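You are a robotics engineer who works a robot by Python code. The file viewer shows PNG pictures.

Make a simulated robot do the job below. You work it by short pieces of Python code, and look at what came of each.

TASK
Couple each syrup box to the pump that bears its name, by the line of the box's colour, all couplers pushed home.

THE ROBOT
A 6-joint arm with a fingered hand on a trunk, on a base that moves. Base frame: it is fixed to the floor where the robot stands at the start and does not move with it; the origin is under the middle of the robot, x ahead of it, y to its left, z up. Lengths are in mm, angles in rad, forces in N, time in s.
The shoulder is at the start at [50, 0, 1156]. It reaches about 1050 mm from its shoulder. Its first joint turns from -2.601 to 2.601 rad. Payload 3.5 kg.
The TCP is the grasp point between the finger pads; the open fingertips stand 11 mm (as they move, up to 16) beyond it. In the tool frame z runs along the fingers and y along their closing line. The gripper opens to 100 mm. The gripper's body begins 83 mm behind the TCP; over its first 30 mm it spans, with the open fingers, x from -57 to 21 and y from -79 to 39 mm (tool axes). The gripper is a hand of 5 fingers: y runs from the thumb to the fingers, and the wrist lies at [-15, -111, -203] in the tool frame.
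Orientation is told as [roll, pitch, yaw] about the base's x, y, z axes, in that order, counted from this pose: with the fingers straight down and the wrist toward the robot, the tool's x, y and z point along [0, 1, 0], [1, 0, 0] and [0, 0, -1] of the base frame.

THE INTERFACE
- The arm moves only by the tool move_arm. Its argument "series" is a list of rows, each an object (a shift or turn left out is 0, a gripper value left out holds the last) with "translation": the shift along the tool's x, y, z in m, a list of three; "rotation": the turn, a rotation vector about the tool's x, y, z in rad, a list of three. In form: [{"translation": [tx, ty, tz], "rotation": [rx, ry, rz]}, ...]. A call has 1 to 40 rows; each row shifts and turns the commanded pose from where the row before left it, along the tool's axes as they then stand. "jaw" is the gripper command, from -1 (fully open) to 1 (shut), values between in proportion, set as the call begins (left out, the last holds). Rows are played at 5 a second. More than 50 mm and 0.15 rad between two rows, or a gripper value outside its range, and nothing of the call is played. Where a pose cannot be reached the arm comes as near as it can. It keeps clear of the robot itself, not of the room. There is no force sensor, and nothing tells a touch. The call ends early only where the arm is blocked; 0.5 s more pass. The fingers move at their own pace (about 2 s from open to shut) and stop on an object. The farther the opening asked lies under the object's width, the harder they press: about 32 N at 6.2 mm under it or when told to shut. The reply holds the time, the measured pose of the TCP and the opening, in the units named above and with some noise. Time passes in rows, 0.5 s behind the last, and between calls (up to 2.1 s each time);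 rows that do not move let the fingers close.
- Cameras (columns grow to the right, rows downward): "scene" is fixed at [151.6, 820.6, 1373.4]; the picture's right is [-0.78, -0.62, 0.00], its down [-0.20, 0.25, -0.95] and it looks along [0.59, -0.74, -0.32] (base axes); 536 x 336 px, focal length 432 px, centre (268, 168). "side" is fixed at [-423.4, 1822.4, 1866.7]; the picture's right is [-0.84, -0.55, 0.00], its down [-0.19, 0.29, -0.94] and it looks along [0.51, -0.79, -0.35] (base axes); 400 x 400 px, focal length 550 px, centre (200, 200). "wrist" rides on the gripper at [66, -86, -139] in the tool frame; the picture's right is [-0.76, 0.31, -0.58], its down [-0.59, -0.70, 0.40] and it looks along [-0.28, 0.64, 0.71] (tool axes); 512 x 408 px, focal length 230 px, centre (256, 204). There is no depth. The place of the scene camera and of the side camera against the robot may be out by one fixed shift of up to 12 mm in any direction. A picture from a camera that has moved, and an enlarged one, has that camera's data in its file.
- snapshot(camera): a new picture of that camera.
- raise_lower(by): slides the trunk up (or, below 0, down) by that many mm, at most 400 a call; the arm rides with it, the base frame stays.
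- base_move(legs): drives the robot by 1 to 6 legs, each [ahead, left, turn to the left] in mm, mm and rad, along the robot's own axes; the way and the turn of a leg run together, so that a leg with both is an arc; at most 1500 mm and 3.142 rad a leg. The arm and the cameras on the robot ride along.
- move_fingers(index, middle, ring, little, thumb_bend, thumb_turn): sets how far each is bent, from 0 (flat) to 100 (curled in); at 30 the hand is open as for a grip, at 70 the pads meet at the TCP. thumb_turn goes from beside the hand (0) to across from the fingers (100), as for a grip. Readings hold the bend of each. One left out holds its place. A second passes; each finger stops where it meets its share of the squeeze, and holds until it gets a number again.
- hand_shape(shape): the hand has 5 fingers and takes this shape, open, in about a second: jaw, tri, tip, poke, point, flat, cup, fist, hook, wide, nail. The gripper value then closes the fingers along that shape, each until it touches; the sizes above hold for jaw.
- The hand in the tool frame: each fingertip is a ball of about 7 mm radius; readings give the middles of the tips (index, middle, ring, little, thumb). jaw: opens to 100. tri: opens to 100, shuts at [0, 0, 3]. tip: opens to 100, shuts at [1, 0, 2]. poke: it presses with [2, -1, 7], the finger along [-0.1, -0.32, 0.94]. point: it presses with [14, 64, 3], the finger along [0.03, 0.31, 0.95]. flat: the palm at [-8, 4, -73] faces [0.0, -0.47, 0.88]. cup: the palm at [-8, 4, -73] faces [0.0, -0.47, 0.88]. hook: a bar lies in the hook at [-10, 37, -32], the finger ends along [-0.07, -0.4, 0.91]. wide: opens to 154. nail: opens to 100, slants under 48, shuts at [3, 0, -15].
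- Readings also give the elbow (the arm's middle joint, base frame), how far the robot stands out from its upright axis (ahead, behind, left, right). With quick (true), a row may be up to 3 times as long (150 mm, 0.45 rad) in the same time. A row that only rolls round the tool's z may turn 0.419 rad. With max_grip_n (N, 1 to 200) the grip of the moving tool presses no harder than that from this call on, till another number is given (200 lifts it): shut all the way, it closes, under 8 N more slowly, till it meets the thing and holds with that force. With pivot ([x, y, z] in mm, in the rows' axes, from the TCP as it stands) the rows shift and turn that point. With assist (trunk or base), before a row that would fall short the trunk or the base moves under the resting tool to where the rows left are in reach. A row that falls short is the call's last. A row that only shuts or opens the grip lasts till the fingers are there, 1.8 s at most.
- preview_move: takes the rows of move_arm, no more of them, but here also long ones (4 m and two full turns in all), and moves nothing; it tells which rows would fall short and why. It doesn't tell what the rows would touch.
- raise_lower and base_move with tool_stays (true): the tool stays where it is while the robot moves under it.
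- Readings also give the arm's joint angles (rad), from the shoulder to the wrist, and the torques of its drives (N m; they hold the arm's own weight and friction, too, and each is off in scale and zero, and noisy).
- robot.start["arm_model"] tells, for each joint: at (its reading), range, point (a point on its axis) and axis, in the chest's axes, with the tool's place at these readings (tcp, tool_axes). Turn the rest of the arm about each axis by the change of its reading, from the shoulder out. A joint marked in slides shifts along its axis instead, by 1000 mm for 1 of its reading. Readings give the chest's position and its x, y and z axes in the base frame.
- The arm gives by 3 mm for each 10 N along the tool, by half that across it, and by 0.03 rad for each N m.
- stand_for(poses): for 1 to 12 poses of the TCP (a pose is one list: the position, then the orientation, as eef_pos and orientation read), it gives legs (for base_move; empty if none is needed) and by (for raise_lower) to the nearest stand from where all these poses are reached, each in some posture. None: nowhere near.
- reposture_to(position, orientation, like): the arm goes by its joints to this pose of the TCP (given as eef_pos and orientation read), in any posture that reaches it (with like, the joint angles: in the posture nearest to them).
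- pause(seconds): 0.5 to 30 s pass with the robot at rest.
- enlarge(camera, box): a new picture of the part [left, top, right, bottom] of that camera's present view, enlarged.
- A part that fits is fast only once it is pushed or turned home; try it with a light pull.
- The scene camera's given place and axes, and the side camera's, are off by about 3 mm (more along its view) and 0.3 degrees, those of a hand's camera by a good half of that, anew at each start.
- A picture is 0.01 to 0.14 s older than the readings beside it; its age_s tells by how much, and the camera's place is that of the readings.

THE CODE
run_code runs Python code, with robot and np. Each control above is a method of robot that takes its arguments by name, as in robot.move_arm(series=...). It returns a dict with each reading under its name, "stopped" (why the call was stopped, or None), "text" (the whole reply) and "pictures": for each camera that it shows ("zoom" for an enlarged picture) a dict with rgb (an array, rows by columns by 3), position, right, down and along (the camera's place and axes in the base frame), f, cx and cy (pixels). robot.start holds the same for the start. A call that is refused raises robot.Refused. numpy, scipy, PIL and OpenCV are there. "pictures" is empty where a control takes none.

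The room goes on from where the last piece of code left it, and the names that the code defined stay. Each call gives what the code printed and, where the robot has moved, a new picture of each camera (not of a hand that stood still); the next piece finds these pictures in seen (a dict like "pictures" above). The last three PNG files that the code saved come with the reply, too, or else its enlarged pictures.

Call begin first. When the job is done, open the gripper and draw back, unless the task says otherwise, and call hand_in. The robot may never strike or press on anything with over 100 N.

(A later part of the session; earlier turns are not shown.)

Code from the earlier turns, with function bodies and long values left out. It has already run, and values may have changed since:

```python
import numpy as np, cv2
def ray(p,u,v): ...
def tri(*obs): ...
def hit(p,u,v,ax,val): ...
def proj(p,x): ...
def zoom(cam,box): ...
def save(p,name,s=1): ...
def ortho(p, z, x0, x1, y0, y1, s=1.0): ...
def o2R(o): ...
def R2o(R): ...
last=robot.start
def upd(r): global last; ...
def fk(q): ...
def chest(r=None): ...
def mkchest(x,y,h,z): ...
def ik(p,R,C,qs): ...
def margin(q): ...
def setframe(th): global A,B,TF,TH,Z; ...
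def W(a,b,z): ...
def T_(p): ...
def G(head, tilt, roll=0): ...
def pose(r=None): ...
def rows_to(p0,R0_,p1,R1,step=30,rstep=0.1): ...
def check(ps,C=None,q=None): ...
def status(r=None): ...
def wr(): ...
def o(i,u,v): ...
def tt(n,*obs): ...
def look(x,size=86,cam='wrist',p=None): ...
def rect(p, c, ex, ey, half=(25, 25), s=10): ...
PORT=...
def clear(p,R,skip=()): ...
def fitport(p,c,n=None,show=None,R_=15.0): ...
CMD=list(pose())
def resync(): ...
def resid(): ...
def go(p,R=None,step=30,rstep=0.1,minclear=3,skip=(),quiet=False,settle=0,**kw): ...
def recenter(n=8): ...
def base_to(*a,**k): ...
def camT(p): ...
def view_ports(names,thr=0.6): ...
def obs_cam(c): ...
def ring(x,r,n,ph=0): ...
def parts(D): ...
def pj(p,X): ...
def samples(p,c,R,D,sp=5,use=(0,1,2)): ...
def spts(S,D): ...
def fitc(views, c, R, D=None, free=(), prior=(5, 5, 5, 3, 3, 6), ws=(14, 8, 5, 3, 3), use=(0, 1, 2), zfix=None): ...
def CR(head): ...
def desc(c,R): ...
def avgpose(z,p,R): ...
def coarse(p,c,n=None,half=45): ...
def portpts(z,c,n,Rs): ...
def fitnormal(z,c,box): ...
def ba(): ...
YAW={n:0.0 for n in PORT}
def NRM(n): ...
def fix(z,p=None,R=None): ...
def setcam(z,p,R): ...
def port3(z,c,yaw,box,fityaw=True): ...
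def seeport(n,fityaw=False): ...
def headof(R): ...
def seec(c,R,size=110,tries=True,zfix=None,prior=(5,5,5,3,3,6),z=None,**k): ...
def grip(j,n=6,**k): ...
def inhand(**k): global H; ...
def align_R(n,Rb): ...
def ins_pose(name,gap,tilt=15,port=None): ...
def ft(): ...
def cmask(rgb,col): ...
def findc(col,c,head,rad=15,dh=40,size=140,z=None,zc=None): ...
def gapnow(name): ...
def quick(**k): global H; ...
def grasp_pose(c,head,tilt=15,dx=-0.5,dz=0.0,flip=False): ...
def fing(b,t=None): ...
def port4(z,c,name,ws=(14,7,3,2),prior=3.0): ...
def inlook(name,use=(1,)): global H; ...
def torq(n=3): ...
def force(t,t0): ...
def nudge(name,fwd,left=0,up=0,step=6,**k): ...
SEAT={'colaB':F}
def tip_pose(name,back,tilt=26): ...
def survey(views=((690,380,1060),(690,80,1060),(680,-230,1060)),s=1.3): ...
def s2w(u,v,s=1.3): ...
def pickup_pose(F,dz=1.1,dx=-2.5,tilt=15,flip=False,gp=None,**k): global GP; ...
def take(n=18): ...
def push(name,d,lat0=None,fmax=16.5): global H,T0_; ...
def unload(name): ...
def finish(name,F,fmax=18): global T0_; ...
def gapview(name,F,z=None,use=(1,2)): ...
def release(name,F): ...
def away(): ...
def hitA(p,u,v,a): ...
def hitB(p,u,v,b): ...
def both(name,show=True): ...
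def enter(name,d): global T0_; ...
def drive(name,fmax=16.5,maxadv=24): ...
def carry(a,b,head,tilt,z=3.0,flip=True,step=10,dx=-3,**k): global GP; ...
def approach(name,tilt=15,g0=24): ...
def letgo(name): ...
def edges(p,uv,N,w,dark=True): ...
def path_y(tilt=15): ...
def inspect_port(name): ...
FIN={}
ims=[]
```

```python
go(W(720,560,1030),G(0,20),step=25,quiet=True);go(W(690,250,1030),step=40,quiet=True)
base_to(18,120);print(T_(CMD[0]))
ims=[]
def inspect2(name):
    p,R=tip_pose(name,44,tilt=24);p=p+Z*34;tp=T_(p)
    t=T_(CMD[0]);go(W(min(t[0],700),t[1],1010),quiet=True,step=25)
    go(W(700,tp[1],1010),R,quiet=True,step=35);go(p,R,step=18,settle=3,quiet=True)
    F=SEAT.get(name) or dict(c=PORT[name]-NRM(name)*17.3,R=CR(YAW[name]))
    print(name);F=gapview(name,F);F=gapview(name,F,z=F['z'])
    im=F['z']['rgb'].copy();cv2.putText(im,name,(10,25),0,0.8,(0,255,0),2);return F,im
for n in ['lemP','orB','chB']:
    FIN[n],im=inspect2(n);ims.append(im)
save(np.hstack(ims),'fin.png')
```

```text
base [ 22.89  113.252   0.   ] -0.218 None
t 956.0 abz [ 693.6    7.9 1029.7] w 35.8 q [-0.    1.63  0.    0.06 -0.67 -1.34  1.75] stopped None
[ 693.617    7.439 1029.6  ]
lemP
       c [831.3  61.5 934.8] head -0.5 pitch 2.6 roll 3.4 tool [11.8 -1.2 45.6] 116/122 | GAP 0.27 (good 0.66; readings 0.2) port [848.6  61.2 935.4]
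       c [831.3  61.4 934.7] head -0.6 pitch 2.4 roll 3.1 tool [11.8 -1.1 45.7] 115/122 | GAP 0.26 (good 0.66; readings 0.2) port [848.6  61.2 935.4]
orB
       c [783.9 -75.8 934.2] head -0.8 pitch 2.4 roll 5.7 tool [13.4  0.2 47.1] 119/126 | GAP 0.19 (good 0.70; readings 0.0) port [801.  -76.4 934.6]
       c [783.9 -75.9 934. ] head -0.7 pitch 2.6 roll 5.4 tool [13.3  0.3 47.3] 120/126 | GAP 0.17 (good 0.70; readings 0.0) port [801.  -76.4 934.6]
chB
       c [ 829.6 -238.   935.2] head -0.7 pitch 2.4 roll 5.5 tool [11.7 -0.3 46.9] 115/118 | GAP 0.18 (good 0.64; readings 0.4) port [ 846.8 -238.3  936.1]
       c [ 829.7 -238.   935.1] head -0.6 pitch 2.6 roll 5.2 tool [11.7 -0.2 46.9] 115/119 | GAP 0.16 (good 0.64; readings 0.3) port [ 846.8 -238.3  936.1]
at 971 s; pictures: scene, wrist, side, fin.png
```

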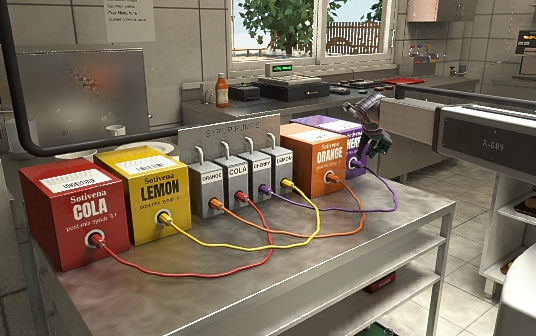

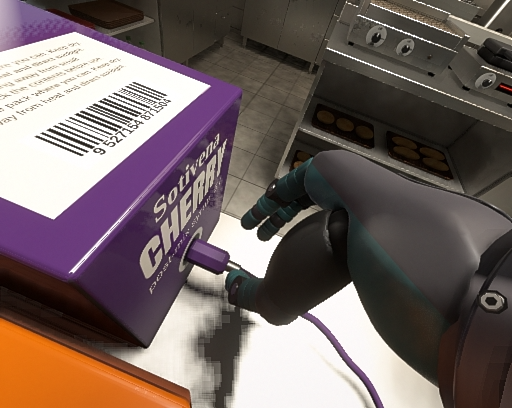

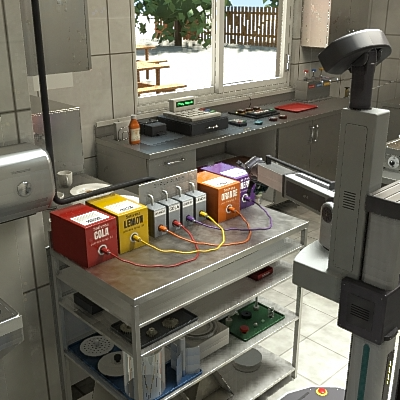

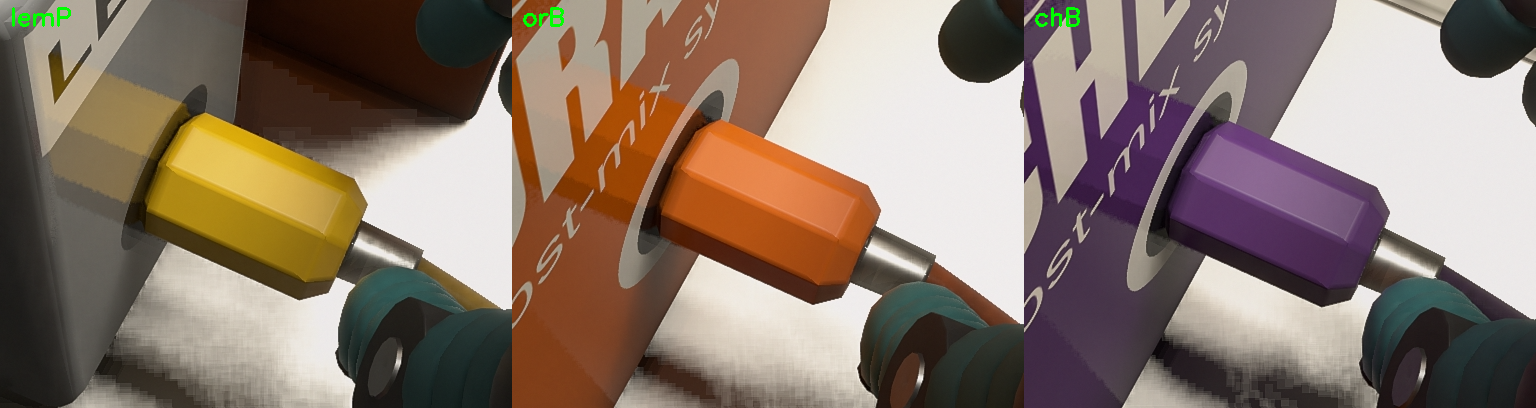

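```python
go(W(730,-235,1030),G(0,20),step=20,quiet=True);go(W(620,-235,1130),G(40,10),step=30,quiet=True)
upd(robot.hand_shape(shape='jaw'));grip(-1.0,8,max_grip_n=200)
r=robot.base_move(legs=[[-150,0,0]]);upd(r);print(r['stopped']);upd(robot.pause(seconds=5));resync();print(T_(CMD[0]),last['grip_width'])
z=robot.enlarge(camera='scene',box=[10,100,430,320])['pictures']['zoom']['rgb']
s0=robot.start['pictures']['scene']['rgb'];s1=robot.snapshot(camera='scene')['pictures']['scene']['rgb']
save(z,'final.png')
save(np.hstack([cv2.resize(s[90:330,0:470],None,fx=1.6,fy=1.6,interpolation=cv2.INTER_CUBIC) for s in (s0,s1)]),'cmp.png')
save(robot.enlarge(camera='scene',box=[180,140,310,225])['pictures']['zoom']['rgb'],'pumps.png')
```

```text
grip 98.6 [[6.0, 55.9, 0.8], [-10.7, 56.9, 3.7]] [0.6, -57.9, 3.7] [30.0, 30.0, 29.0, 30.0, 28.0, 98.0] res [-0.7 -0.5  1.1  0.  -0.1  0. ]
None
[ 469.132 -236.073 1129.7  ] 98.6
at 984 s; pictures: scene, wrist, side, final.png, cmp.png, pumps.png
```

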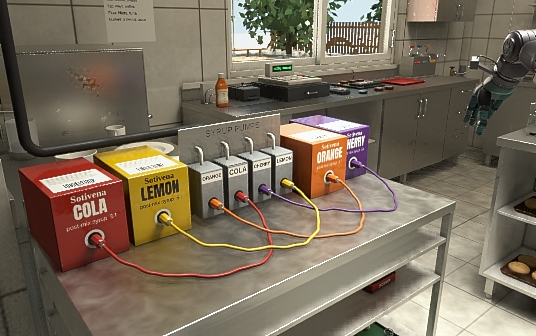

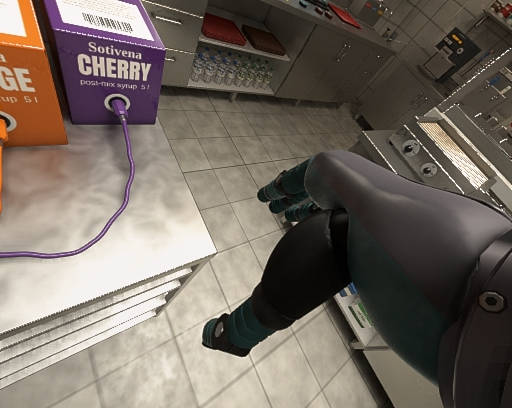

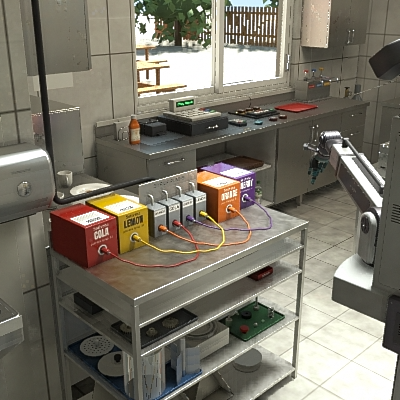

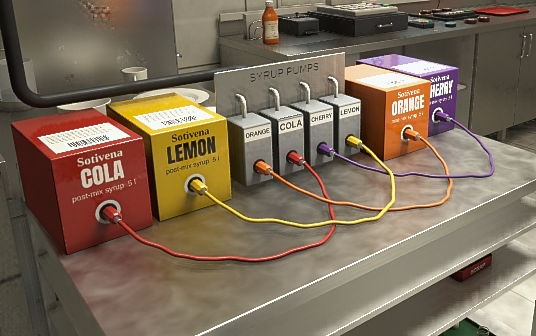

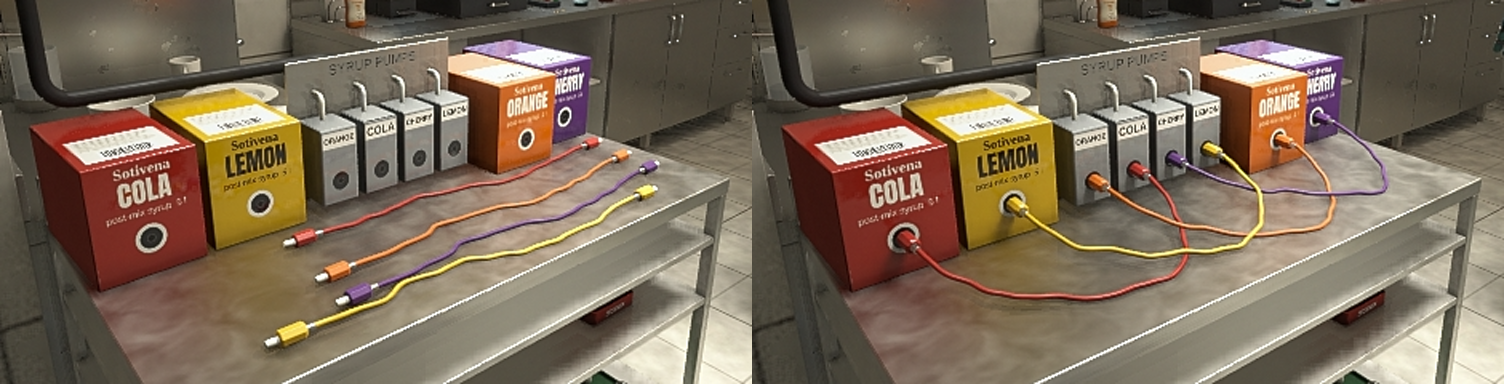

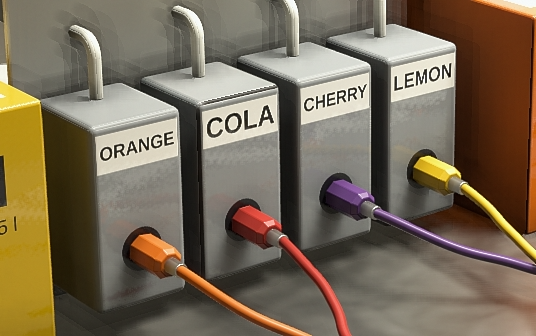

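Request:
hand_in()

```text
Handed in.
```

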